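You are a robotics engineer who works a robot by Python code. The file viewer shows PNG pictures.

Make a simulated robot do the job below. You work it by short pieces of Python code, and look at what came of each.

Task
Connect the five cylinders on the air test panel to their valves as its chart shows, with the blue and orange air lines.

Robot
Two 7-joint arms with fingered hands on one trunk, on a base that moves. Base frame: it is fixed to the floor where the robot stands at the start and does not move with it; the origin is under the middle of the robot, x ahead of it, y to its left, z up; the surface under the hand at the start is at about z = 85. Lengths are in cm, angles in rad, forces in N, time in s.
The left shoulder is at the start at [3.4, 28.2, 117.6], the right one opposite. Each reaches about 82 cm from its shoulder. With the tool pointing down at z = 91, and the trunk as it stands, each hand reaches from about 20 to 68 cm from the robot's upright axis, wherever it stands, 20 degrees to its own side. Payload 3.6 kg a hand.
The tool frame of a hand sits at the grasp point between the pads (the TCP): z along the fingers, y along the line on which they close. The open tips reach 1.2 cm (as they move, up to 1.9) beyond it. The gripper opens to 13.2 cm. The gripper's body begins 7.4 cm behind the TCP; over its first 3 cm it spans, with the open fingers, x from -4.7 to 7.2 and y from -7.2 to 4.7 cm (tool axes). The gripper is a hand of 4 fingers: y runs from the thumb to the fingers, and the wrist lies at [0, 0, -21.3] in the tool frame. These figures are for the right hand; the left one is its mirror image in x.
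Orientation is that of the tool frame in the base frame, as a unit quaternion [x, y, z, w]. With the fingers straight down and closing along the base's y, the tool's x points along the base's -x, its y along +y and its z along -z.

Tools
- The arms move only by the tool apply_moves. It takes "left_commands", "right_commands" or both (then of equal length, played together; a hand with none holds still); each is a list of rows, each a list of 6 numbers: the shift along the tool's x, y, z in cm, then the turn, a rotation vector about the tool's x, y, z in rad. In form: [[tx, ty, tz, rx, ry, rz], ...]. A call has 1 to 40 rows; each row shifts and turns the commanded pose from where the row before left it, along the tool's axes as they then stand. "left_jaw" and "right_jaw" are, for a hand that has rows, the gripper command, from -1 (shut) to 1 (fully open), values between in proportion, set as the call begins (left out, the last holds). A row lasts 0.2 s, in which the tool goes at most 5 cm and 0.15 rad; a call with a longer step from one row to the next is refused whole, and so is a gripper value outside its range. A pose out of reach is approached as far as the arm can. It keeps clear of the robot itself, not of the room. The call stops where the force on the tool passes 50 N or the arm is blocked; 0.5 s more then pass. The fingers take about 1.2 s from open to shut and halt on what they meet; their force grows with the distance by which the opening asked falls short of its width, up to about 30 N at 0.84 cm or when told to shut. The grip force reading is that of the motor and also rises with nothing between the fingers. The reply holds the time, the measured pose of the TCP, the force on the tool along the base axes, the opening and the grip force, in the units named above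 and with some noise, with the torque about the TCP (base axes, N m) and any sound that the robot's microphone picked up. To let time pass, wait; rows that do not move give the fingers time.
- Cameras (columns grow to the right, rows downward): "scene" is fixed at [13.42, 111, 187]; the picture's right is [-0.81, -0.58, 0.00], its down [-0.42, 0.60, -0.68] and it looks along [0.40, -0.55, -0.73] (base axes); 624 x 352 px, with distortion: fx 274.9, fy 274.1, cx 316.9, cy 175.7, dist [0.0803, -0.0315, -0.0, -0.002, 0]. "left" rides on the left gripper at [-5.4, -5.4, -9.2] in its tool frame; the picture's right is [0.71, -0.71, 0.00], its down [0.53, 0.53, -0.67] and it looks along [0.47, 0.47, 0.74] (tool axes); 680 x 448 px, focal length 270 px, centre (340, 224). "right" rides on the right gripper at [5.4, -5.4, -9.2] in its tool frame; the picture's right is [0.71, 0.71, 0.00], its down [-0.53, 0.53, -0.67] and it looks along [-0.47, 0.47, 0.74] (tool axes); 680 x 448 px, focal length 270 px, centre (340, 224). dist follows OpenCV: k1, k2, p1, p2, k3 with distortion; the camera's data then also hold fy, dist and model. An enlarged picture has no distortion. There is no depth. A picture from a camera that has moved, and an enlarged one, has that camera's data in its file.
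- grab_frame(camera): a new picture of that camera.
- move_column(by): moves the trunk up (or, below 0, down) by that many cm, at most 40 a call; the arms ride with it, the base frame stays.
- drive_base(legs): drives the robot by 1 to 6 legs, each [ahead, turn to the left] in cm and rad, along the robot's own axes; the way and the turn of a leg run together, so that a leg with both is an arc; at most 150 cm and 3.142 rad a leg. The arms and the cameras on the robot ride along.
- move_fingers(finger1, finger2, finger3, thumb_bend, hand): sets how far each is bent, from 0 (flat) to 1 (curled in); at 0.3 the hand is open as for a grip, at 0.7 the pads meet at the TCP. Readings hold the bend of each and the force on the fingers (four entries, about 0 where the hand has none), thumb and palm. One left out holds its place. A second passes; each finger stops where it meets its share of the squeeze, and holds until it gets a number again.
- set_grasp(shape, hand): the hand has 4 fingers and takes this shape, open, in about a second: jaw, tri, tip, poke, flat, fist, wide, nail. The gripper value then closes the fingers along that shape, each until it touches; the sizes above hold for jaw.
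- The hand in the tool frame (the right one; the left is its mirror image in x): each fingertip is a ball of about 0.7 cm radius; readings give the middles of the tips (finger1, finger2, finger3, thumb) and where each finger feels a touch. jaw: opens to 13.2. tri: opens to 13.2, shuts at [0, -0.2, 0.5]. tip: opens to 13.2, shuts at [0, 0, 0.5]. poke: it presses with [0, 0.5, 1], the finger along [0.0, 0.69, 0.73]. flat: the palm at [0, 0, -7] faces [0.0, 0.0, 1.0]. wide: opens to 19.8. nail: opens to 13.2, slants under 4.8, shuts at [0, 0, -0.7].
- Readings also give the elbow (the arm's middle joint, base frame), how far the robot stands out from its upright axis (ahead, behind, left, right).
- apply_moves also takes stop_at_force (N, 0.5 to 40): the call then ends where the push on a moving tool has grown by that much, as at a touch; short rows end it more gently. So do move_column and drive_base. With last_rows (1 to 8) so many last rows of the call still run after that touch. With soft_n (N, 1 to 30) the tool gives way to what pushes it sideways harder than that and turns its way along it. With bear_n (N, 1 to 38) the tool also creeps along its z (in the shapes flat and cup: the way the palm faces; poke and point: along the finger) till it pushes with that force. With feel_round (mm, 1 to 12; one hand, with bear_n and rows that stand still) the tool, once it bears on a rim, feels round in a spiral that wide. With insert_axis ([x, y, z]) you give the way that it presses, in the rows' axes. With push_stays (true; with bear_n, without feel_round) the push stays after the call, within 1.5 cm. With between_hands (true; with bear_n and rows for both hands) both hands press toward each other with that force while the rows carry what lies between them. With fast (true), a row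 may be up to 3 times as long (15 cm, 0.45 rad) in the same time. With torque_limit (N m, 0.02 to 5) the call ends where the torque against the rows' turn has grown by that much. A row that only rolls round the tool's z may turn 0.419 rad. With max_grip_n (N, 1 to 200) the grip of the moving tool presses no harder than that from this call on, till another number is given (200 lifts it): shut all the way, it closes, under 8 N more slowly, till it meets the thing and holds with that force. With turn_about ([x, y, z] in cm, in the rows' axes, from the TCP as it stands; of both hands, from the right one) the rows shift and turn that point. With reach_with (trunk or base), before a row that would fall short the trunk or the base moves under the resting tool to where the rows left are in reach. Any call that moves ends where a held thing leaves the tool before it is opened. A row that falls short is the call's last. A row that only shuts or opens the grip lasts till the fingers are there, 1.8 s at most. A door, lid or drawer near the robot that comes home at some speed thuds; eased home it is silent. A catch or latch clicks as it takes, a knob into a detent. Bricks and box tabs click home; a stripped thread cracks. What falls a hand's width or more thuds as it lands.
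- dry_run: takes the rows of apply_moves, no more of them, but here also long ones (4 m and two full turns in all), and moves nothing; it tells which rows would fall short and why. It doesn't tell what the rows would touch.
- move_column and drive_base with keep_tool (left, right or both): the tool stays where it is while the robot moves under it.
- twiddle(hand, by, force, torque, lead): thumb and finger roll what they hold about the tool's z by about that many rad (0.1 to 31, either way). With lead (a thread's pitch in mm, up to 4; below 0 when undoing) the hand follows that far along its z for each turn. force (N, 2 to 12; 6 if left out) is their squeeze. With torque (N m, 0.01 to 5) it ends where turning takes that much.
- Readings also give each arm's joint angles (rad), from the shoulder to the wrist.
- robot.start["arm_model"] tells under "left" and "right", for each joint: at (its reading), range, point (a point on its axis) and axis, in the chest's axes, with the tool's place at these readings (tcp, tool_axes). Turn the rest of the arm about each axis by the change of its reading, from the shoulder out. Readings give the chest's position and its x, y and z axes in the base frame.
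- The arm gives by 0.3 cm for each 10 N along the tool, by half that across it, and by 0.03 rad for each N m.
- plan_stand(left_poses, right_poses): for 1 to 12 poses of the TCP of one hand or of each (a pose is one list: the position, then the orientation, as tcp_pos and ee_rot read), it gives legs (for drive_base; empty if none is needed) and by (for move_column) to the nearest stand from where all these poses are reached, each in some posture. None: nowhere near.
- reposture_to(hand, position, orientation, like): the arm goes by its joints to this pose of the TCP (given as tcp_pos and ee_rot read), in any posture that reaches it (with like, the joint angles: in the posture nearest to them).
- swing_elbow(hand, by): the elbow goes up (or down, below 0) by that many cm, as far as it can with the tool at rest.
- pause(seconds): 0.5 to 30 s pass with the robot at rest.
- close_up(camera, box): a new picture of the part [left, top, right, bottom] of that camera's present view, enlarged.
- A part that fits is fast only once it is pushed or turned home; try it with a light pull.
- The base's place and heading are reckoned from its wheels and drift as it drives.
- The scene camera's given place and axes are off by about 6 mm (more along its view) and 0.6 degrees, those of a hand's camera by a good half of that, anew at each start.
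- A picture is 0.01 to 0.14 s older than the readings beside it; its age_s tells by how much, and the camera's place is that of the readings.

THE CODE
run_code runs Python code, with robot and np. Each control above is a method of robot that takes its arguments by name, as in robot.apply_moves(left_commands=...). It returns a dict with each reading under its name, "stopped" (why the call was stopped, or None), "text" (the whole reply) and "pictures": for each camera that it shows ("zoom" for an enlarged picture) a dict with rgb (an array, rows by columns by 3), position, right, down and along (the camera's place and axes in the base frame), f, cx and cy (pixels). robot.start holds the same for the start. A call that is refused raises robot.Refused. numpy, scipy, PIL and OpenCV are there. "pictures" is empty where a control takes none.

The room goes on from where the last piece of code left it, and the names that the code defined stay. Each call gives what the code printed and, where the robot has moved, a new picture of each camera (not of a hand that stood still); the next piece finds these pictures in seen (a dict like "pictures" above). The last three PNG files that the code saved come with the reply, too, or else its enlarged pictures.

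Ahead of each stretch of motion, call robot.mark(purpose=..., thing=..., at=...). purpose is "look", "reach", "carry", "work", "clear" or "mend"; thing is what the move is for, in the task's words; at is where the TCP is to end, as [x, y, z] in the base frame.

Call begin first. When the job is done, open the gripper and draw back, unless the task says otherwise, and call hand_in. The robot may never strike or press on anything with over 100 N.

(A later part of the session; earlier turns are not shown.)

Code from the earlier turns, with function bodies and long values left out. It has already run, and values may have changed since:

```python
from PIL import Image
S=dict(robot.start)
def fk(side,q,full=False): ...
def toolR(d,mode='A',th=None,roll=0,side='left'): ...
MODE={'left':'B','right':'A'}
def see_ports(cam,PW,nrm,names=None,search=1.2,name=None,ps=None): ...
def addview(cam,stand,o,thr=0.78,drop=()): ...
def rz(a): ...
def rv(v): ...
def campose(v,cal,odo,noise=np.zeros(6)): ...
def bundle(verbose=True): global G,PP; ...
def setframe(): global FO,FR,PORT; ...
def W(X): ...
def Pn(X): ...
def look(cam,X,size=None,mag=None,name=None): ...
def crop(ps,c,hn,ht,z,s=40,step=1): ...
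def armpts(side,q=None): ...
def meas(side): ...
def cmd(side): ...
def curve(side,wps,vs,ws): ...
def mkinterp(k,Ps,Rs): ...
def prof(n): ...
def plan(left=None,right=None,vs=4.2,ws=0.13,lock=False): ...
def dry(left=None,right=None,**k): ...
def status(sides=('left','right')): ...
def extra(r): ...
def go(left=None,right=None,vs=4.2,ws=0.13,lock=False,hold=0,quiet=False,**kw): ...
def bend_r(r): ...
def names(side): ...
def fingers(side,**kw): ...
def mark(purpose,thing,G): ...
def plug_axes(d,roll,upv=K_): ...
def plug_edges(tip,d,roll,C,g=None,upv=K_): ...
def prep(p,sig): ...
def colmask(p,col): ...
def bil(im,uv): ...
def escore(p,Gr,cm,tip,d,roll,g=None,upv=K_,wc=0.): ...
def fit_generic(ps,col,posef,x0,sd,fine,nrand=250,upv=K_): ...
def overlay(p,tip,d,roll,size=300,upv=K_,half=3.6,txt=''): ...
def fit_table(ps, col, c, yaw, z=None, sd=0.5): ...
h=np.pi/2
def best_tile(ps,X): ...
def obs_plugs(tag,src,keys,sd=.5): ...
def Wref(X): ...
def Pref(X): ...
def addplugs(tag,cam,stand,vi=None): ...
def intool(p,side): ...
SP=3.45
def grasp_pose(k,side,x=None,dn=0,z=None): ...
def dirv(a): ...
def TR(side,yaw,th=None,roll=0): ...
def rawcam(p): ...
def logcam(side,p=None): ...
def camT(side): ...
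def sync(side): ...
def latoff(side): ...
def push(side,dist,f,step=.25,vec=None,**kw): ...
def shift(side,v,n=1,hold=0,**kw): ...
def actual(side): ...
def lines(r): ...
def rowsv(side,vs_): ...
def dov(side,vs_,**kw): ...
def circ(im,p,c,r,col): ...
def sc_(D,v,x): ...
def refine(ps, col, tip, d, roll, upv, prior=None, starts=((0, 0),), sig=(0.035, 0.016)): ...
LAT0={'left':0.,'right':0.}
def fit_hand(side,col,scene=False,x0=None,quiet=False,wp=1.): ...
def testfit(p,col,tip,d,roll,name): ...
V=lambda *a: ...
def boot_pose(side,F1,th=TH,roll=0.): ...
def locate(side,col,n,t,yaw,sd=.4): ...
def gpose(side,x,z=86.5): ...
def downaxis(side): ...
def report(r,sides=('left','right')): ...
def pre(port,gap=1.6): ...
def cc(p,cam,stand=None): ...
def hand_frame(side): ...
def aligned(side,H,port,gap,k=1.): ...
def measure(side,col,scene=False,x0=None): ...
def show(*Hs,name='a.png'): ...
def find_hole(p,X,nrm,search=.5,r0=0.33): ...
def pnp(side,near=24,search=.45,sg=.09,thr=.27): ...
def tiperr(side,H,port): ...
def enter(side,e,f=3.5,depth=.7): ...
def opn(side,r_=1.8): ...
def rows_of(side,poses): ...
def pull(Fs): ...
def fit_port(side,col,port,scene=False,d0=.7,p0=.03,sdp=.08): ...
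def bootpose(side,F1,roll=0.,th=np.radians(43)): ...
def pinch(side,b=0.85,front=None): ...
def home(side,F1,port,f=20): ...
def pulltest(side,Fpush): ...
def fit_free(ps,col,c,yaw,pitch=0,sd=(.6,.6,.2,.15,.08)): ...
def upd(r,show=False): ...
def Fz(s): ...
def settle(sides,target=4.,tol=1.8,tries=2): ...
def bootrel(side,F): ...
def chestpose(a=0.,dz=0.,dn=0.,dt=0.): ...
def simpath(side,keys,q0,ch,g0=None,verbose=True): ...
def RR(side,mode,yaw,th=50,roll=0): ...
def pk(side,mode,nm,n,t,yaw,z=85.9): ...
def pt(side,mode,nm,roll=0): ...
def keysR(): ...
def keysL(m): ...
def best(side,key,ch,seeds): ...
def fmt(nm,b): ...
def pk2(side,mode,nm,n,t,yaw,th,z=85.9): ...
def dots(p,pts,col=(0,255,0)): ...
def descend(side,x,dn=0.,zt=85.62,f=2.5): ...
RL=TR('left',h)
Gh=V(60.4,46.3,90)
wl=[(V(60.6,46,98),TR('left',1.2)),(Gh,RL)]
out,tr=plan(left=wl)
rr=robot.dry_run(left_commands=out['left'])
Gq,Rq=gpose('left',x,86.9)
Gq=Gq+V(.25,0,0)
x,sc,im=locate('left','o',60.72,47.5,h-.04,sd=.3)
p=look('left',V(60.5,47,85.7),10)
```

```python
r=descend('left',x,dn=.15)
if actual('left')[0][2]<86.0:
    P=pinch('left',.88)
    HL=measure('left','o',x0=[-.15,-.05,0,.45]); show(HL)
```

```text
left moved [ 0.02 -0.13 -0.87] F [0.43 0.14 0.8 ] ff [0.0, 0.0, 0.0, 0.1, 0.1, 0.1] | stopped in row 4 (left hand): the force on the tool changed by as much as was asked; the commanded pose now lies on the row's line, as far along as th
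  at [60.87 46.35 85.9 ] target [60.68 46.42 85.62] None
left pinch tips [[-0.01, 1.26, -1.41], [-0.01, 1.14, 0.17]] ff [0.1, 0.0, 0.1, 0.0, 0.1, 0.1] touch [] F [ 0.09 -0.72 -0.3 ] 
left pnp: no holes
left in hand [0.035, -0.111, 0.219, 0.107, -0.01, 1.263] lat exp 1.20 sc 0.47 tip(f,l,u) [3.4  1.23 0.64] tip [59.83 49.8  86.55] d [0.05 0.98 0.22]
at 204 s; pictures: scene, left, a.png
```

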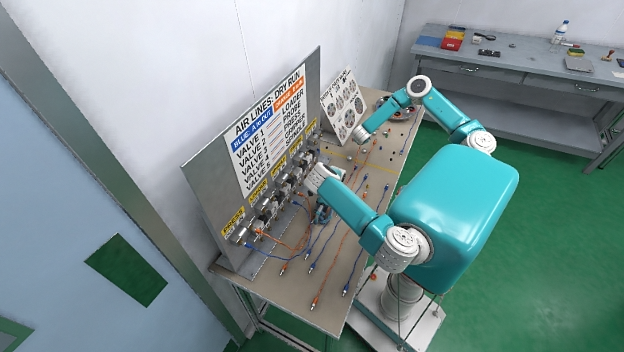

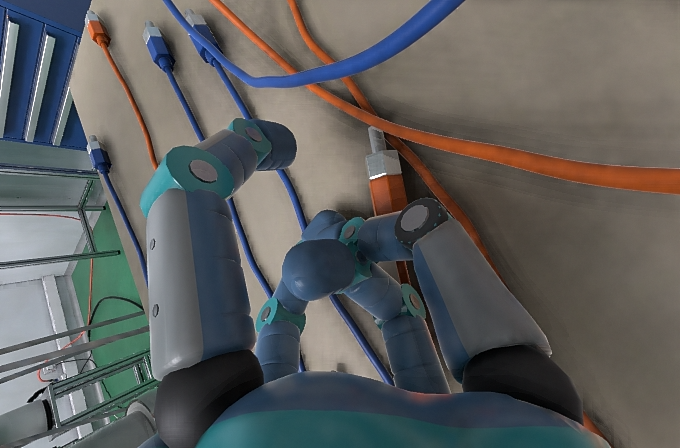

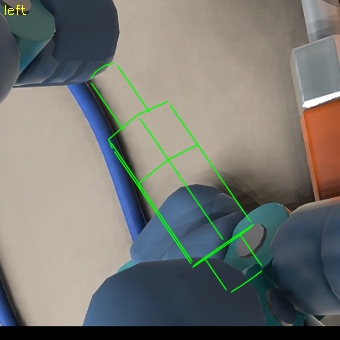

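```python
print(S['left_bend'],P['r']['text'][-900:])
mark('mend','orange air line for valve 5 (left plug slid out of the pinch)',cmd('left')[0]+V(0.6,0,1.8))
r,F,mv=dov('left',[V(.2,0,.9),V(.4,0,.9)])
r=fingers('left',thumb_bend=bend_r(1.7),finger2=bend_r(1.7))
p=look('left',V(62,47,85.7),10); Image.fromarray(crop([p],(62,47),5,6,85.7,s=50,step=1)).save('b.png')
```

```text
[0.5, 0.7, 1.0, 0.88] [48.57, 59.81, 120.33]
right_tcp_pos: [59.79, 5.95, 96.27]
right_ee_rot: [-0.17, 0.898, -0.399, 0.074]
right_contact_force: [0.2, -0.1, 0.1]
right_mean force: [-0.17, -0.04, -0.25]
right_wrist_torque: [0.02, 0.04, 0.03]
right_grip_width: 2.61
right_grip_force: 7.1
right_shape: fingers
right_bend: [0.69, 1.0, 0.71, 0.5]
right_finger forces: [7.4, 0.0, 7.5, 0.1, 0.0, 0.0]
right_fingertips: [[1.12, 0.01, 0.17], [-0.03, -1.69, -3.84], [-0.86, -0.03, 0.22], [-0.01, -3.95, 0.46]]
right_touch: [[0.71, 0.06, 0.4], -, [-0.63, 0.03, 0.35], -]
right_joint angles: [1.813, 0.728, -2.039, 1.702, 1.227, -1.497, -0.695]
right_elbow: [38.89, 2.62, 128.41]
trunk travel left (down, up): [-45.2, 22.4]
robot x, y, heading: [10.45, 42.47, -0.132]
stands out: [57.3, 26.1, 34.8, 43.2]
chest position: [11.03, 42.66, 117.44]
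chest axes: [[0.991, -0.1323, -0.0218], [0.1323, 0.9912, 0.0], [0.0216, -0.0029, 0.9998]]
left moved [ 0.44 -0.03  1.75] F [0.35 0.96 0.  ] ff [0.0, 0.0, 0.0, 0.1, 0.0, 0.0] | 
left [0.5, 0.63, 1.0, 0.63] [[-3.85, 0.01, 0.49], [0.01, 1.73, 0.55], [-1.67, -0.06, -3.97], [-0.01, -1.8, 0.52]] [0.0, 0.0, 0.0, 0.0, 0.0, 0.0] F [-0.83 -0.78 -0.4 ] None
at 206 s; pictures: scene, left, b.png
```

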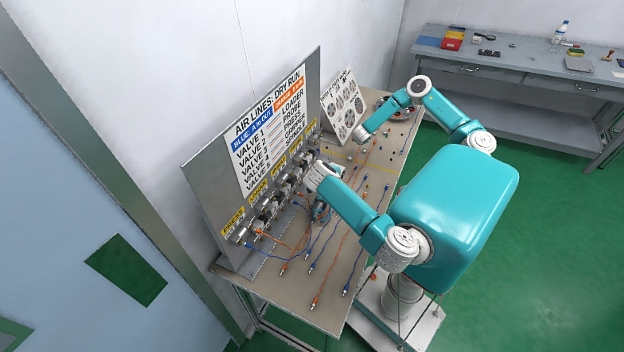

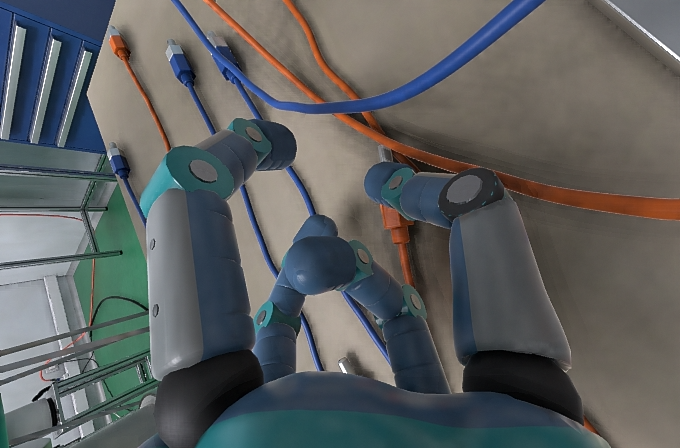

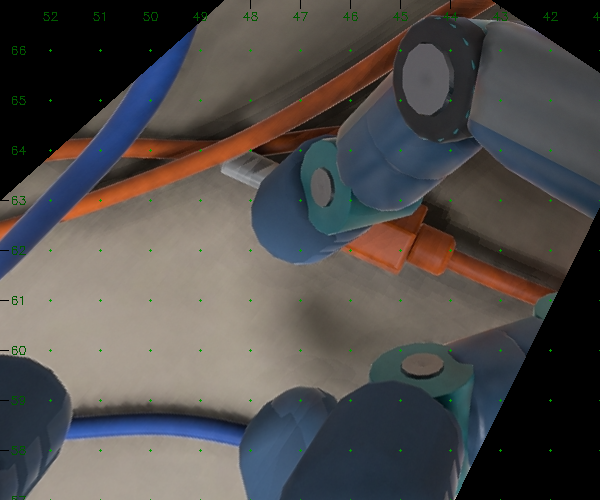

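```python
gr,Rr=cmd('right'); gl,Rl=cmd('left')
mark('mend','orange air line for valve 5 (draw its left plug straight)',gr+V(-.2,-4.2,0))
r=go(right=[(gr+V(-.2,-4.2,0),None)],left=[(V(61.5,41.2,87.5),None)],vs=2.)
p=look('left',V(61.5,42.3,85.7),10); Image.fromarray(crop([p],(61.5,42),5,6,85.7,s=50,step=1)).save('b.png')
```

```text
>> left joints allow a turn about the tool's z of: [4.363, -1.571] | right joints allow a turn about the tool's z of: [4.189, -2.269]
left G [61.37 41.18 87.4 ] err [-0.13 -0.02 -0.1 ] rot [0.004, -0.001, -0.001] F [ 0.12 -1.23 -0.2 ] q [1.702, 0.087, -2.047, 1.1, -1.223, 1.737, 1.438] ff [0.0, 0.0, 0.1, 0.0, 0.0, 0.0] bend [0.5, 0.63, 1.0, 0.63]
right G [59.95 -8.12 96.13] err [-0.15  0.08  0.13] rot [0.001, 0.003, 0.001] F [ 0.18 -0.13  0.  ] q [1.801, 0.817, -2.066, 1.702, 1.176, -1.445, -0.754] ff [7.4, 0.0, 7.4, 0.0, 0.1, 0.0] bend [0.69, 1.0, 0.71, 0.5]
at 208 s; pictures: scene, right, left, b.png
```

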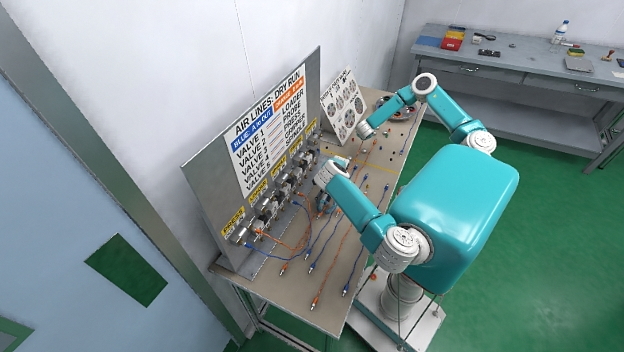

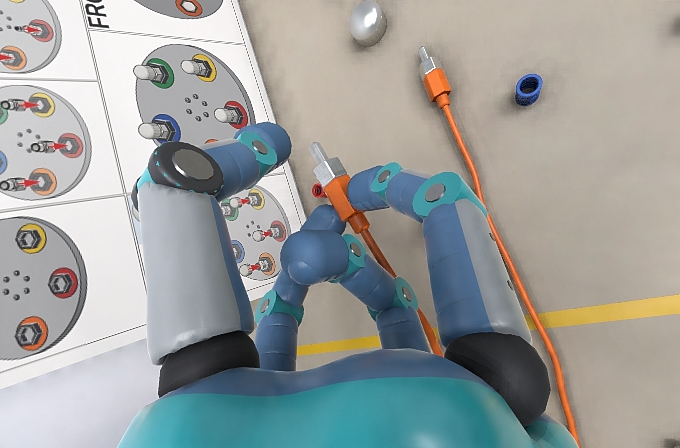

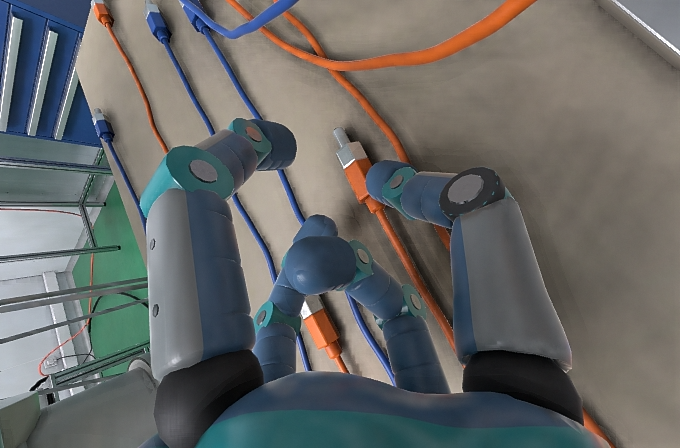

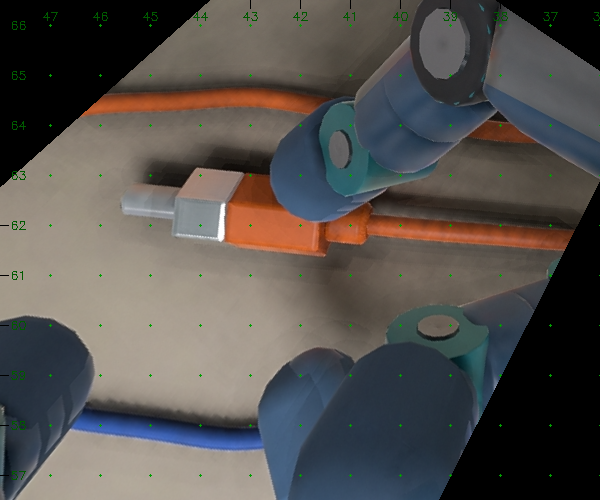

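```python
x,sc,im=locate('left','o',62.3,43.2,1.48,sd=.25); Image.fromarray(im).save('a.png')
sync('left'); Gq,Rq=gpose('left',x,85.8); Gq=Gq+V(-.35,0,0)
mark('mend','orange air line for valve 5 (left plug, grip anew)',Gq)
r=go(left=[(Gq+V(0,0,1.1),Rq),(Gq,Rq)],vs=.9); report(r,['left'])
x2,sc,im=locate('left','o',*x,sd=.2); Image.fromarray(im).save('b.png')
```

```text
left plug [62.29 43.17  1.47] sc 0.98
  >> left joints allow a turn about the tool's z of: [4.363, -1.571]
left G [61.66 42.24 85.75] err [-0.16  0.25 -0.05] rot [-0.001, -0.006, -0.002] F [0.44 0.24 0.7 ] q [1.689, 0.098, -2.073, 1.159, -1.276, 1.684, 1.435] ff [0.0, 0.5, 0.0, 0.0, 0.0, 0.0] bend [0.5, 0.63, 1.0, 0.63]
left [61.68 42.19 85.84] F [0.44 0.24 0.7 ] [0.0, 0.5, 0.0, 0.0, 0.0, 0.0] [[-3.85, 0.01, 0.49], [0.01, 1.73, 0.55], [-1.67, -0.06, -3.97], [-0.01, -1.8, 0.52]] [None, [0.44, 1.65, 1.34], None, None]
left plug [62.23 43.3   1.46] sc 1.13
at 209 s; pictures: scene, left, a.png, b.png
```

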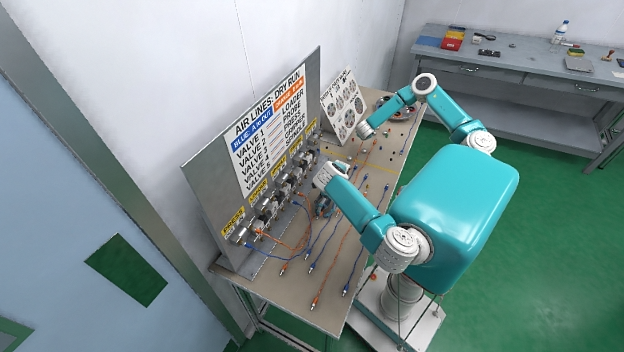

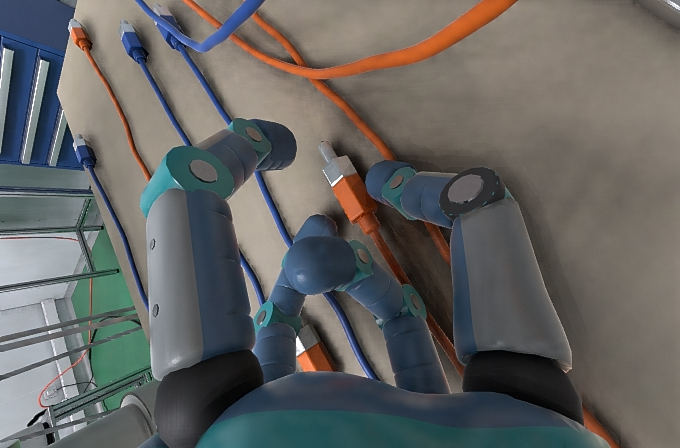

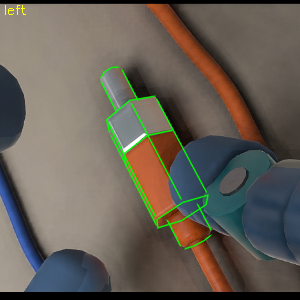

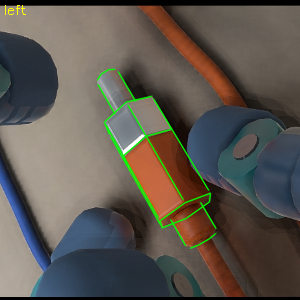

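```python
P=pinch('left',.715); print(P['r']['left_bend'])
HL=measure('left','o',x0=[-.15,-.05,0,.2]); show(HL)
```

```text
left pinch tips [[0.06, -0.69, 0.07], [-0.03, 1.66, 1.03]] ff [0.0, 11.1, 0.0, 0.1, 2.0, 0.0] touch [[0.33, 1.56, 1.54], [-0.1, -0.08, 0.34]] F [-4.2  -0.37  9.  ] 
[0.5, 0.62, 1.0, 0.67]
left pnp: no holes
left in hand [0.413, -0.594, -0.21, 0.074, -0.014, 0.51] lat exp 0.48 sc 0.53 tip(f,l,u) [ 3.79  0.46 -1.31] tip [61.23 45.74 84.83] d [ 0.11  0.97 -0.21]
at 211 s; pictures: scene, left, a.png
```

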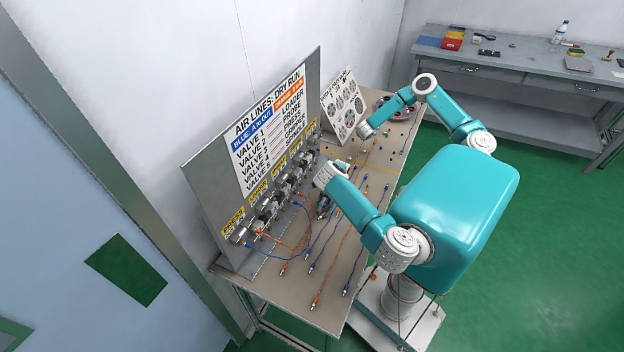

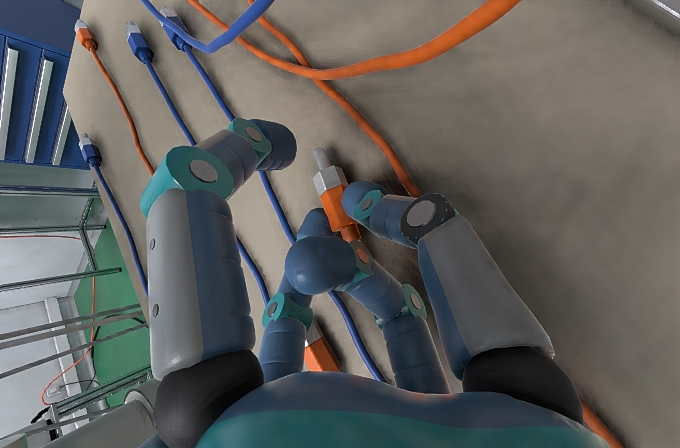

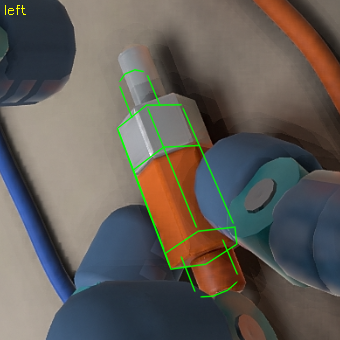

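```python
r=fingers('left',thumb_bend=bend_r(1.75),finger2=bend_r(1.75)); report(r,['left'])
x,sc,im=locate('left','o',61.6,43.4,1.48,sd=.3); Image.fromarray(im).save('a.png'); print(cmd('left')[0])
R_=actual('left')[1]; print(np.round(R_,3))
```

```text
left [0.5, 0.62, 1.0, 0.65] [[-3.85, 0.01, 0.49], [0.02, 1.97, 0.47], [-1.67, -0.06, -3.97], [-0.09, -1.61, 0.55]] [0.0, 0.0, 0.0, 0.1, 1.6, 0.0] F [0.62 0.11 1.1 ] None
left [61.62 42.26 86.02] F [0.57 0.01 4.93] [0.0, 0.0, 0.0, 0.1, 1.6, 0.0] [[-3.85, 0.01, 0.49], [0.02, 1.97, 0.47], [-1.67, -0.06, -3.97], [-0.09, -1.61, 0.55]] [None, None, None, [0.35, -1.7, 1.39]]
left plug [61.57 43.4   1.38] sc 1.05
[61.3  41.92 86.13]
[[-0.07 -0.99  0.08]
 [-0.67  0.1   0.74]
 [-0.74 -0.   -0.67]]
at 212 s; pictures: scene, a.png
```

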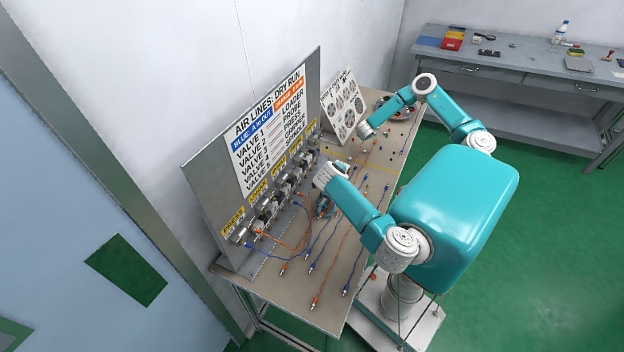

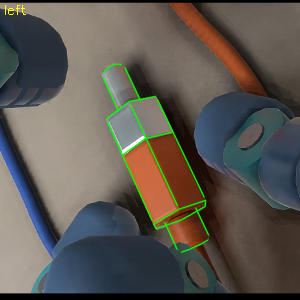

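```python
r,F,mv=dov('left',[V(-.22,0,.17),V(0,0,0),V(0,0,0)]); print(actual('left')[0],r.get('left_touch'),r['left_fingertips'])
if max(r['left_finger forces'])<.3:
    P=pinch('left',.72); print(P['r']['left_bend'])
    HL=measure('left','o',x0=[-.15,-.05,0,.2]); show(HL)
```

```text
left moved [-0.25  0.04  0.01] F [-0.18  0.22 -0.17] ff [0.0, 0.0, 0.0, 0.0, 0.0, 0.1] | 
[61.38 42.31 86.03] None [[-3.85, 0.01, 0.49], [-0.01, 1.81, 0.48], [-1.67, -0.06, -3.97], [-0.02, -1.83, 0.46]]
left pinch tips [[-0.01, 0.1, 0.12], [-0.03, 1.9, 0.99]] ff [0.0, 9.3, 0.0, 0.1, 11.5, 0.1] touch [[0.11, 1.47, 0.89], [0.03, 0.22, 0.65]] F [ 0.89 -0.14  3.9 ] 
[0.5, 0.61, 1.0, 0.76]
left pnp: no holes
left in hand [0.132, -0.589, -0.392, 1.2, -0.003, 1.017] lat exp 1.00 sc 0.55 tip(f,l,u) [ 3.32  1.01 -1.91] tip [60.91 45.5  84.33] d [ 0.1   0.92 -0.38]
at 214 s; pictures: scene, left, a.png
```

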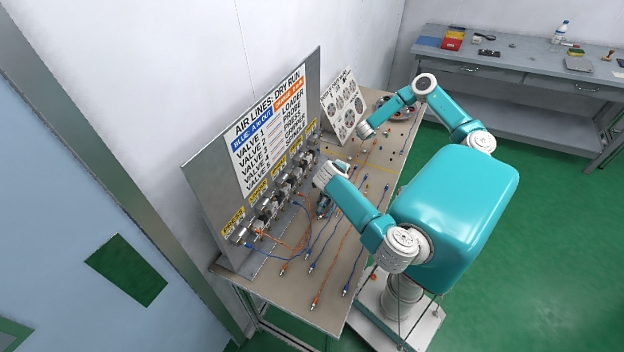

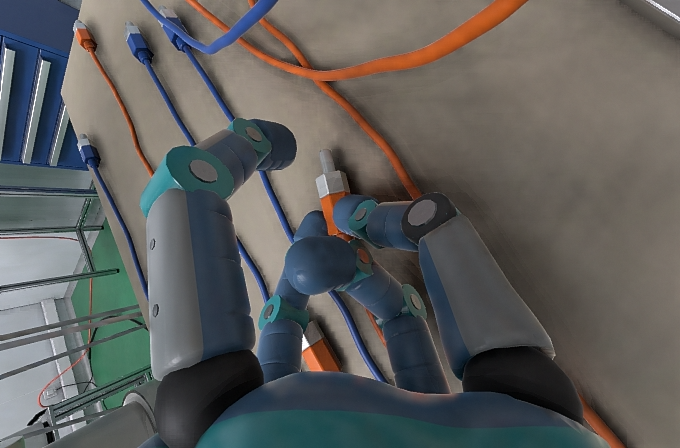

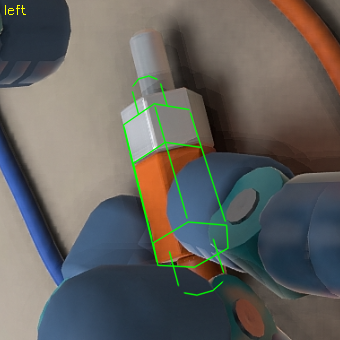

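```python
SLA=[[1.7,.1,-2.05,1.15,-1.27,1.68,2.9],[1.86,1.27,-1.93,1.96,-2.1,.8,2.5],[1.3,.3,-.9,.9,-1.8,1.6,2.8],[1.0,.2,-2.3,1.3,-.5,1.5,2.5]]
def fmt2(nm,b): return '%s:%s'%(nm,('X%.0f'%b[1]) if b[1]>.3 else '%.2f(j%d,q7=%.2f)'%(b[2],b[3],b[4][6]))
for a in (0,.3,.6):
    ch=chestpose(a); print('turn',a)
    for yw in (h,1.35):
        print('  yaw %.2f'%yw,[fmt2(k[0],best('left',k,ch,SLA)) for k in [pk2('left','A','%d,%d'%(n,t),n,t,yw,48) for n,t in ([(61.3,43.3),(63.7,37),(58,62),(58,45),(54.2,66.3),(53,48),(55,38.2)] if a==0 else [(47.8,77.3),(39.6,68.5),(39.6,60),(47.8,68)])]])
```

```text
turn 0
  yaw 1.57 ['61,43:0.02(j7,q7=2.98)', '63,37:0.06(j6,q7=2.61)', '58,62:X5', '58,45:X1', '54,66:X8', '53,48:X1', '55,38:X1']
  yaw 1.35 ['61,43:0.02(j7,q7=2.98)', '63,37:0.19(j6,q7=2.74)', '58,62:X5', '58,45:X1', '54,66:X10', '53,48:0.02(j7,q7=2.98)', '55,38:X1']
turn 0.3
  yaw 1.57 ['47,77:X5', '39,68:X6', '39,60:X3', '47,68:X8']
  yaw 1.35 ['47,77:X3', '39,68:X16', '39,60:X6', '47,68:X8']
turn 0.6
  yaw 1.57 ['47,77:0.02(j7,q7=2.98)', '39,68:X2', '39,60:X2', '47,68:X2']
  yaw 1.35 ['47,77:0.13(j7,q7=2.88)', '39,68:X8', '39,60:X4', '47,68:X1']
at 214 s; pictures: none, as the robot has not moved
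```

```python
r=fingers('left',thumb_bend=bend_r(1.15),finger2=bend_r(2.1)); print(r.get('left_touch'))
x,sc,im=locate('left','o',60.7,43.4,1.3,sd=.4); Image.fromarray(im).save('a.png'); print(actual('left')[0])
```

```text
left [0.5, 0.6, 1.0, 0.66] [[-3.85, 0.01, 0.49], [0.01, 2.24, 0.61], [-1.67, -0.06, -3.97], [0.01, -1.17, 0.51]] [0.0, 0.1, 0.0, 0.1, 0.0, 0.1] F [-0.22  0.54  0.1 ] None
None
left plug [61.22 43.2   1.31] sc 1.07
[61.4  42.19 86.1 ]
at 216 s; pictures: scene, a.png
```

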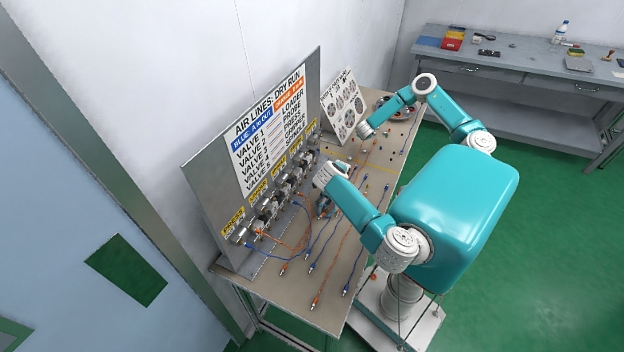

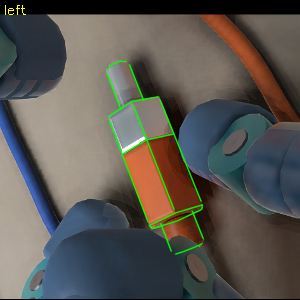

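```python
def relgo(side,dv,Rn=None,n=2,**kw):
    # move G by dv (panel frame) from the commanded pose, and turn by the rotation that takes the measured orientation to Rn
    g,Rc=cmd(side); R1=Rc if Rn is None else Rn@actual(side)[1].T@Rc
    return go(**{side:[(g+dv,R1)]},quiet=True,**kw)
sync('left')
g=actual('left')[0]; T=V(x[0],x[1],0)-1.18*dirv(x[2])+.25*dirv(x[2]-h); dv=V(T[0]-g[0],T[1]-g[1],-.16)
r=relgo('left',dv,TR('left',1.33,roll=.04),vs=.3,ws=.06,hold=2); report(r,['left'])
```

```text
>> left joints allow a turn about the tool's z of: [4.363, -1.571]
left [61.12 41.76 85.91] F [ 0.05 -0.31  1.31] [0.0, 0.0, 0.0, 0.0, 2.5, 0.0] [[-3.85, 0.01, 0.49], [-0.02, 2.17, 0.41], [-1.67, -0.06, -3.97], [0.02, -1.08, 0.53]] [None, None, None, [0.45, -1.27, 1.27]]
at 217 s; pictures: scene, left
```

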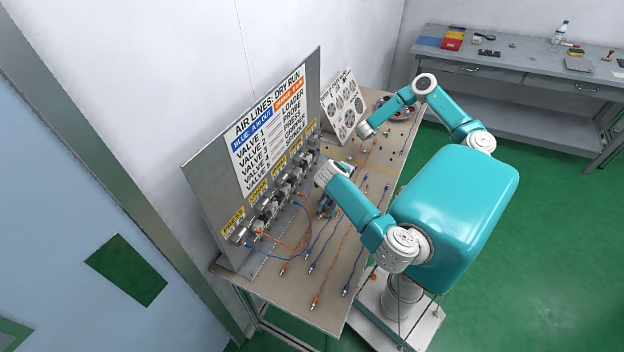

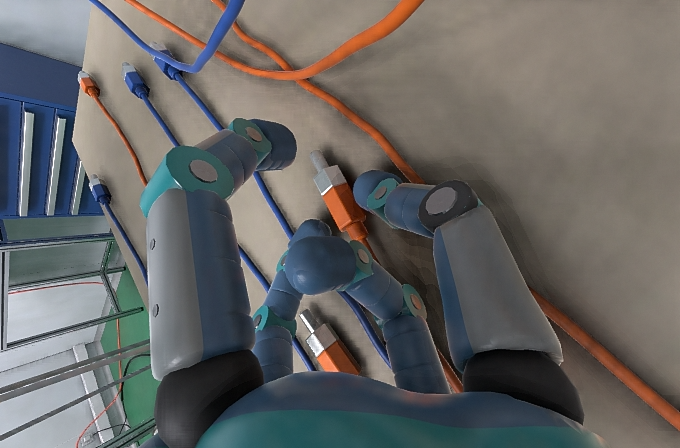

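```python
r,F,mv=dov('left',[.38*dirv(1.33)+V(0,0,.03)])
def pinchB(side='left',b=.8):
    r=upd(robot.move_fingers(hand=side,finger2=float(b))); ft=np.array(r[side+'_fingertips']); ff=r[side+'_finger forces']; tc=r.get(side+'_touch') or [None]*4
    print(side,'pinchB thumb',ft[3].tolist(),'f2',ft[1].tolist(),'ff',ff,'touch',tc[3],tc[1],'F',FR.T@np.array(r[side+'_contact_force']),r[side+'_bend'],lines(r)); return r
r=pinchB(b=.8)
HL=fit_hand('left','o',x0=[-.15,-.2,0,.2]); show(HL)
```

```text
left moved [0.2  0.51 0.04] F [-0.09 -0.59  0.9 ] ff [0.0, 0.0, 0.0, 0.0, 0.9, 0.0] | 
left pinchB thumb [0.02, -1.38, 0.69] f2 [0.03, 0.73, -0.06] ff [0.1, 10.4, 0.1, 0.0, 12.7, 0.0] touch [0.28, -1.23, 0.94] [0.04, 0.4, 0.54] F [-1.78  0.27  5.1 ] [0.5, 0.72, 1.0, 0.67] 
left in hand [-0.576, -0.253, -0.184, 0.334, 0.001, -0.358] lat exp -0.32 sc 0.50 tip(f,l,u) [ 2.82 -0.35 -0.88] tip [62.23 45.02 85.07] d [ 0.23  0.96 -0.18]
at 219 s; pictures: scene, left, a.png
```

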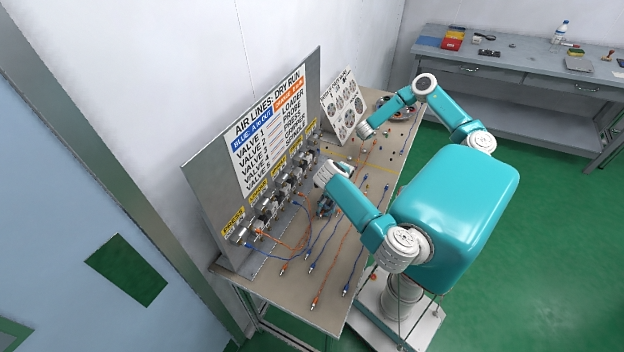

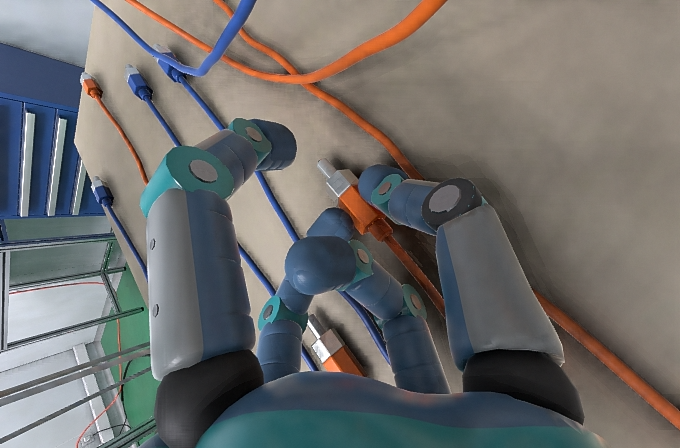

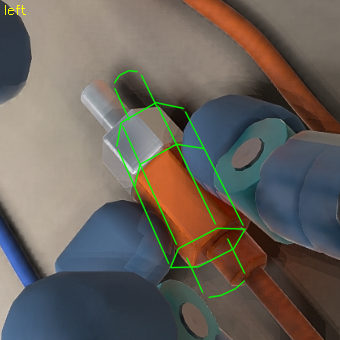

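```python
r=pinchB(b=.725)
r,F,mv=dov('left',[V(0,0,.4),V(0,0,.6),V(0,0,.6),V(0,0,0),V(0,0,0)]); report(r,['left'])
def fit_hand2(side,col,scene=False,x0=None,quiet=False,yaws=(0,)):
    g,F=hand_frame(side); p=look(side,g+F[:,0]*1.0,6.8); ps=[p]; lat=latoff(side)+LAT0[side]
    def posef(x):
        d=F@np.array([np.cos(x[2])*np.cos(x[4]),np.cos(x[2])*np.sin(x[4]),np.sin(x[2])]); return g+F@np.array([x[0],lat,x[1]])+SP*d,d,x[3]
    x0=[-.15,-.1,.05,.3,0] if x0 is None else list(x0[:5]); best=None
    for yw in yaws:
        x,sc=fit_generic(ps,col,posef,x0[:4]+[x0[4]+yw],[.25,.15,.1,.3,.07],[.06,.06,.04,.12,.03],nrand=600,upv=F[:,2])
        if best is None or sc>best[1]: best=(x,sc)
    x=best[0]
    if scene: ps.append(look('scene',g+F[:,0]*2,mag=6))
    def loc(tip,d):
        dl=F.T@d; t=F.T@(tip-g); return t,dl,t[1]-dl[1]/dl[0]*t[0]
    def prior(tip,d,ro):
        t,dl,la=loc(tip,d); return .004*(((la-lat)/.08)**2+((dl[1]-x[4])/.08)**2)
    (tip,d,ro),sc=refine(ps,col,*posef(x),F[:,2],prior,starts=((0,0),(.1,0),(-.1,0)))
    t,dl,la=loc(tip,d); c=t-SP*dl; x=np.array([c[0],c[2],np.arcsin(dl[2]),ro,dl[1],la])
    if not quiet: print(side,'in hand',np.round(x,3).tolist(),'lat exp %.2f sc %.2f'%(lat,sc),'tip(f,l,u)',t,'tip',tip,'d',d)
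    return dict(x=x,sc=sc,tip=t,d=dl,im=[overlay(q,tip,d,ro,size=340,half=3.2,upv=F[:,2],txt=side) for q in ps],p=p,ps=ps)
sync('left'); HL=fit_hand2('left','o',scene=True,yaws=(0.05,.2)); show(HL)
```

```text
left pinchB thumb [-0.02, -1.15, 0.51] f2 [0.03, 1.0, 0.69] ff [0.0, 9.5, 0.1, 0.0, 8.6, 0.0] touch [0.18, -0.82, 0.66] [0.17, 0.63, 0.81] F [-0.63 -4.15  8.2 ] [0.5, 0.67, 1.0, 0.67] 
left moved [-0.15  0.2   1.19] F [-0.95 -0.2   0.54] ff [0.0, 0.0, 0.0, 0.0, 0.0, 0.1] | stopped in row 5 (left hand): the held thing left the tool; the commanded pose is now the measured one
left [61.17 42.31 87.35] F [-0.95 -0.2   0.54] [0.0, 0.0, 0.0, 0.0, 0.0, 0.1] [[-3.85, 0.01, 0.49], [-0.02, 0.06, 0.31], [-1.67, -0.06, -3.97], [-0.02, -1.2, 0.51]] None
left in hand [-0.628, -0.108, 0.076, 0.784, -0.23, -0.682] lat exp -0.57 sc 0.69 tip(f,l,u) [ 2.72 -1.33  0.16] tip [63.11 44.64 87.45] d [0.46 0.89 0.07]
at 221 s; pictures: scene, left, a.png
```

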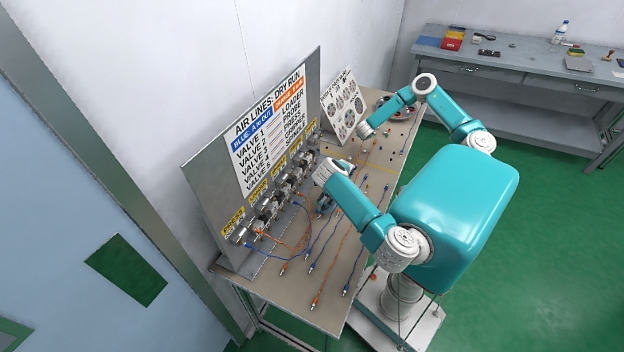

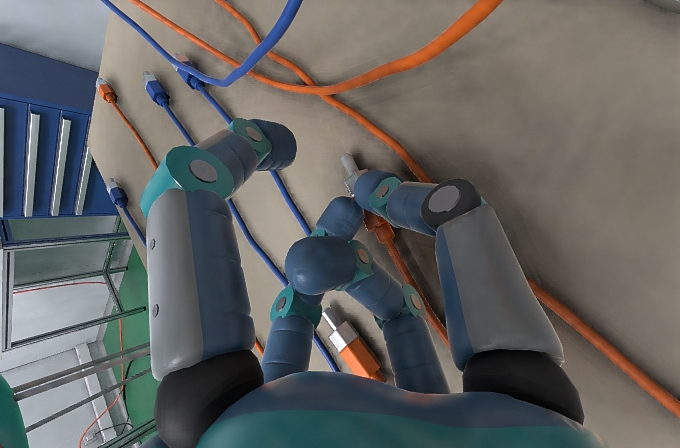

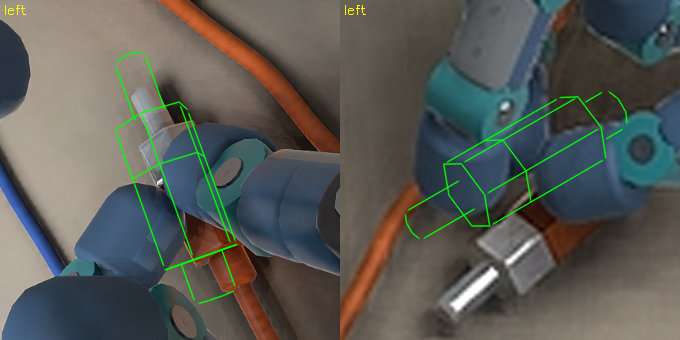

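```python
sync('left')
x,sc,im=locate('left','o',61.4,43.4,1.4,sd=.4); Image.fromarray(im).save('a.png')
RA=toolR(dirv(1.36),'A',side='left'); g=cmd('left')[0]
wl=[(g+V(0,-.5,2.2),None),(V(61.2,41.8,90),RA)]
out,tr=dry(left=wl+[(V(61.2,42.2,85.8),RA)])
# flipped wrist, for later
q=np.array(S['left_joint angles']); qf=q.copy(); qf[4]+=np.pi; qf[5]*=-1; qf[6]-=np.pi
print(fk('left',q)[0],fk('left',qf)[0],np.round(fk('left',q)[1].T@fk('left',qf)[1],2))
```

```text
left plug [61.63 42.89  1.27] sc 0.71
22 rows; every row is in reach
left fingertips at the last pose, as now bent (base frame): [[50.1, 51.6, 85.7], [54.0, 51.2, 85.8], [52.1, 48.2, 88.7], [54.0, 52.2, 86.6]]
[ 41.87  14.06 -28.71] [ 41.86  14.06 -28.71] [[ 1.  0. -0.]
 [-0.  1. -0.]
 [ 0. -0.  1.]]
at 221 s; pictures: scene, a.png
```

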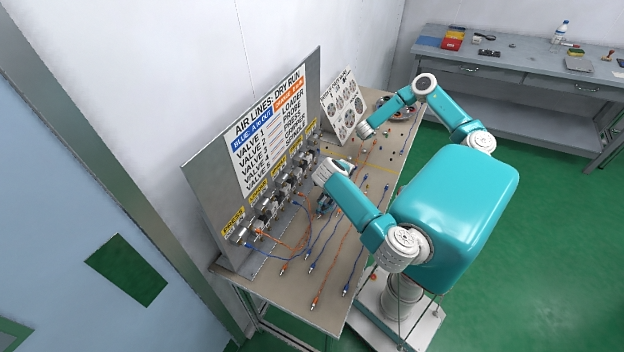

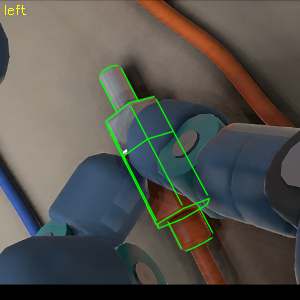

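```python
mark('mend','orange air line for valve 5 (left plug, grip anew with two fingers)',V(61.3,41.8,85.85))
RA=toolR(dirv(1.32),'A',side='left')
r=go(left=[(g+V(0,-.3,1.8),None),(V(61.3,41.6,89),RA)],ws=.14)
r=fingers('left',finger2=bend_r(2.2),finger3=bend_r(1.85),thumb_bend=bend_r(4.0))
r=fingers('left',finger2=1.0,finger1=bend_r(1.85)); MODE['left']='A'
x,sc,im=locate('left','o',61.6,42.9,1.3,sd=.4); Image.fromarray(im).save('a.png')
```

```text
>> left joints allow a turn about the tool's z of: [5.934, 0.0]
left G [61.35 41.62 89.07] err [0.05 0.02 0.07] rot [0.002, -0.009, 0.001] F [ 1.15  0.23 -0.4 ] q [1.871, 0.079, -2.176, 1.311, -1.182, 1.567, 2.946] ff [0.1, 0.0, 0.0, 0.0, 0.0, 0.0] bend [0.5, 0.73, 1.0, 0.67]
left [0.5, 0.6, 0.71, 0.5] [[-3.85, 0.01, 0.49], [0.02, 2.28, 0.68], [0.97, 0.0, -0.26], [0.03, -3.99, 0.64]] [0.1, 0.1, 0.1, 0.0, 0.0, 0.0] F [-0.46 -0.34 -0.5 ] None
left [0.63, 0.92, 0.63, 0.5] [[-1.96, -0.03, 0.5], [-0.05, -1.78, -2.48], [1.88, -0.05, 0.46], [-0.01, -3.97, 0.6]] [0.0, 0.0, 0.0, 0.0, 0.0, 0.0] F [-0.05  0.31  0.1 ] None
left plug [61.62 43.11  1.26] sc 0.79
at 229 s; pictures: scene, left, a.png
```

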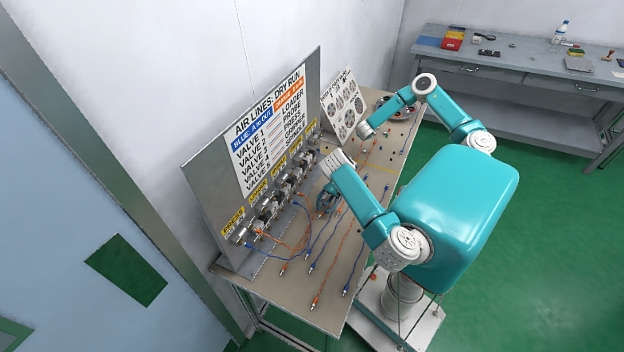

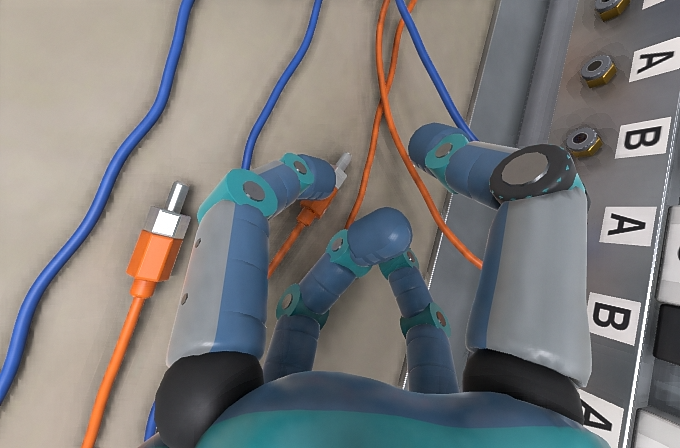

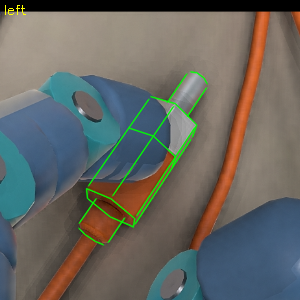

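```python
sync('left'); Gq,Rq=gpose('left',x,85.87)
r=go(left=[(Gq+V(0,0,1.2),Rq),(Gq,Rq)],vs=1.1,hold=2); report(r,['left'])
x2,sc,im=locate('left','o',*x,sd=.2); Image.fromarray(im).save('b.png'); print('pinch point on plug',V(x2[0],x2[1],0)-1.18*dirv(x2[2]))
```

```text
>> left joints allow a turn about the tool's z of: [5.934, 0.0]
left G [61.23 41.92 85.95] err [-0.03 -0.07  0.08] rot [-0.002, 0.007, 0.003] F [-0.55 -0.32  0.7 ] q [1.82, 0.047, -2.206, 1.307, -1.234, 1.517, 2.941] ff [0.0, 0.0, 0.0, 0.0, 0.0, 0.1] bend [0.63, 1.0, 0.63, 0.5]
left [61.23 41.96 85.92] F [0.   0.03 0.09] [0.0, 0.0, 0.0, 0.0, 0.0, 0.1] [[-1.96, -0.03, 0.5], [-0.02, -1.59, -3.92], [1.88, -0.05, 0.46], [-0.01, -3.97, 0.6]] None
left plug [61.67 43.04  1.26] sc 0.93
pinch point on plug [61.31 41.91  0.  ]
at 230 s; pictures: scene, left, b.png
```

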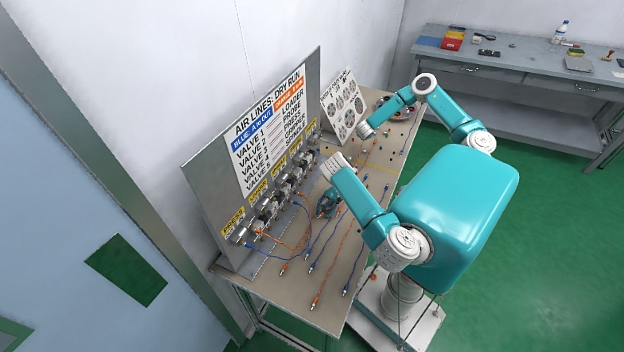

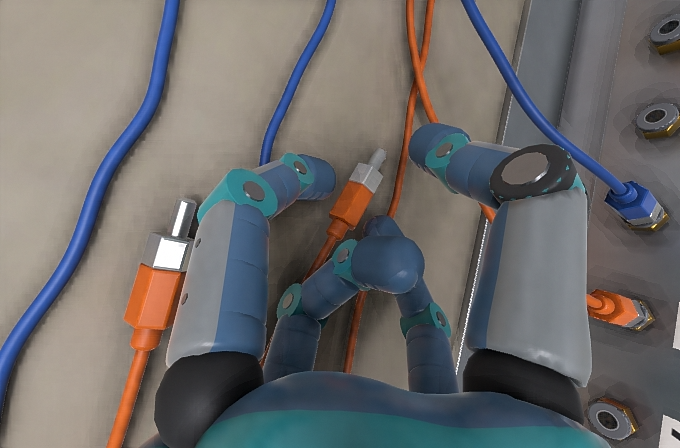

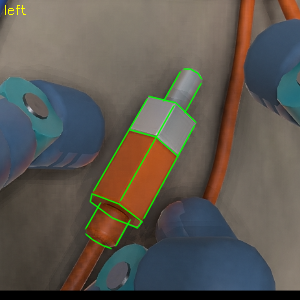

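```python
r,F,mv=dov('left',[V(0.03,0,-.1)])
P=pinch('left',.88)
sync('left'); HL=fit_hand2('left','o',scene=True); show(HL)
```

```text
left moved [ 0.13 -0.08 -0.04] F [-0.26 -0.37 -0.8 ] ff [0.1, 0.1, 0.2, 0.0, 0.1, 0.1] | 
left pinch tips [[-1.05, -0.04, 0.24], [1.0, 0.02, 0.22]] ff [8.9, 0.1, 8.9, 0.1, 0.0, 0.0] touch [[-0.69, -0.02, 0.68], [0.71, -0.02, 0.66]] F [0.2  1.99 1.4 ] 
left in hand [-0.227, -0.102, 0.019, 1.018, 0.004, 0.03] lat exp 0.03 sc 1.32 tip(f,l,u) [ 3.22  0.04 -0.04] tip [62.28 44.96 85.85] d [0.3  0.95 0.01]
at 232 s; pictures: scene, a.png
```

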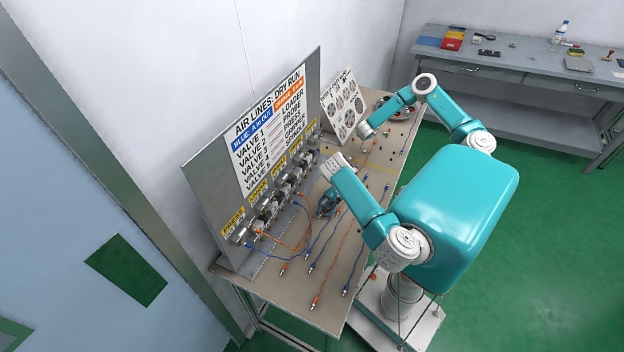

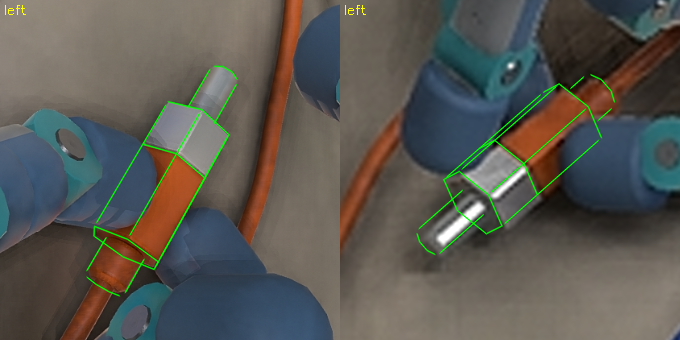

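```python
mark('carry','orange air line to valve 5 port B and SPINDLE IN',pre('SpI'))
r,F,mv=dov('left',[V(0,0,.3),V(0,0,.7),V(0,0,1.)]); report(r,['left'])
if not r['stopped']:
    P=pinch('left',.9)
    sync('left'); HL=fit_hand2('left','o',scene=True); show(HL)
```

```text
left moved [-0.1   0.06  2.07] F [ 0.36  0.35 -0.1 ] ff [8.6, 0.0, 8.6, 0.1, 0.0, 0.0] | 
left [61.24 41.93 87.97] F [ 0.36  0.35 -0.1 ] [8.6, 0.0, 8.6, 0.1, 0.0, 0.0] [[-1.05, -0.04, 0.24], [-0.02, -1.59, -3.92], [1.0, 0.02, 0.22], [-0.01, -3.97, 0.6]] [[-0.7, 0.03, 0.73], None, [0.7, 0.06, 0.7], None]
left pinch tips [[-1.05, -0.04, 0.24], [1.0, 0.02, 0.22]] ff [8.6, 0.0, 8.7, 0.1, 0.0, 0.1] touch [[-0.61, 0.02, 0.74], [0.62, -0.01, 0.69]] F [ 0.46  0.34 -0.8 ] 
left in hand [-0.199, -0.141, 0.043, -0.025, 0.006, 0.014] lat exp 0.03 sc 1.44 tip(f,l,u) [3.25 0.03 0.01] tip [62.21 45.04 87.94] d [0.3  0.95 0.04]
at 234 s; pictures: scene, left, a.png
```

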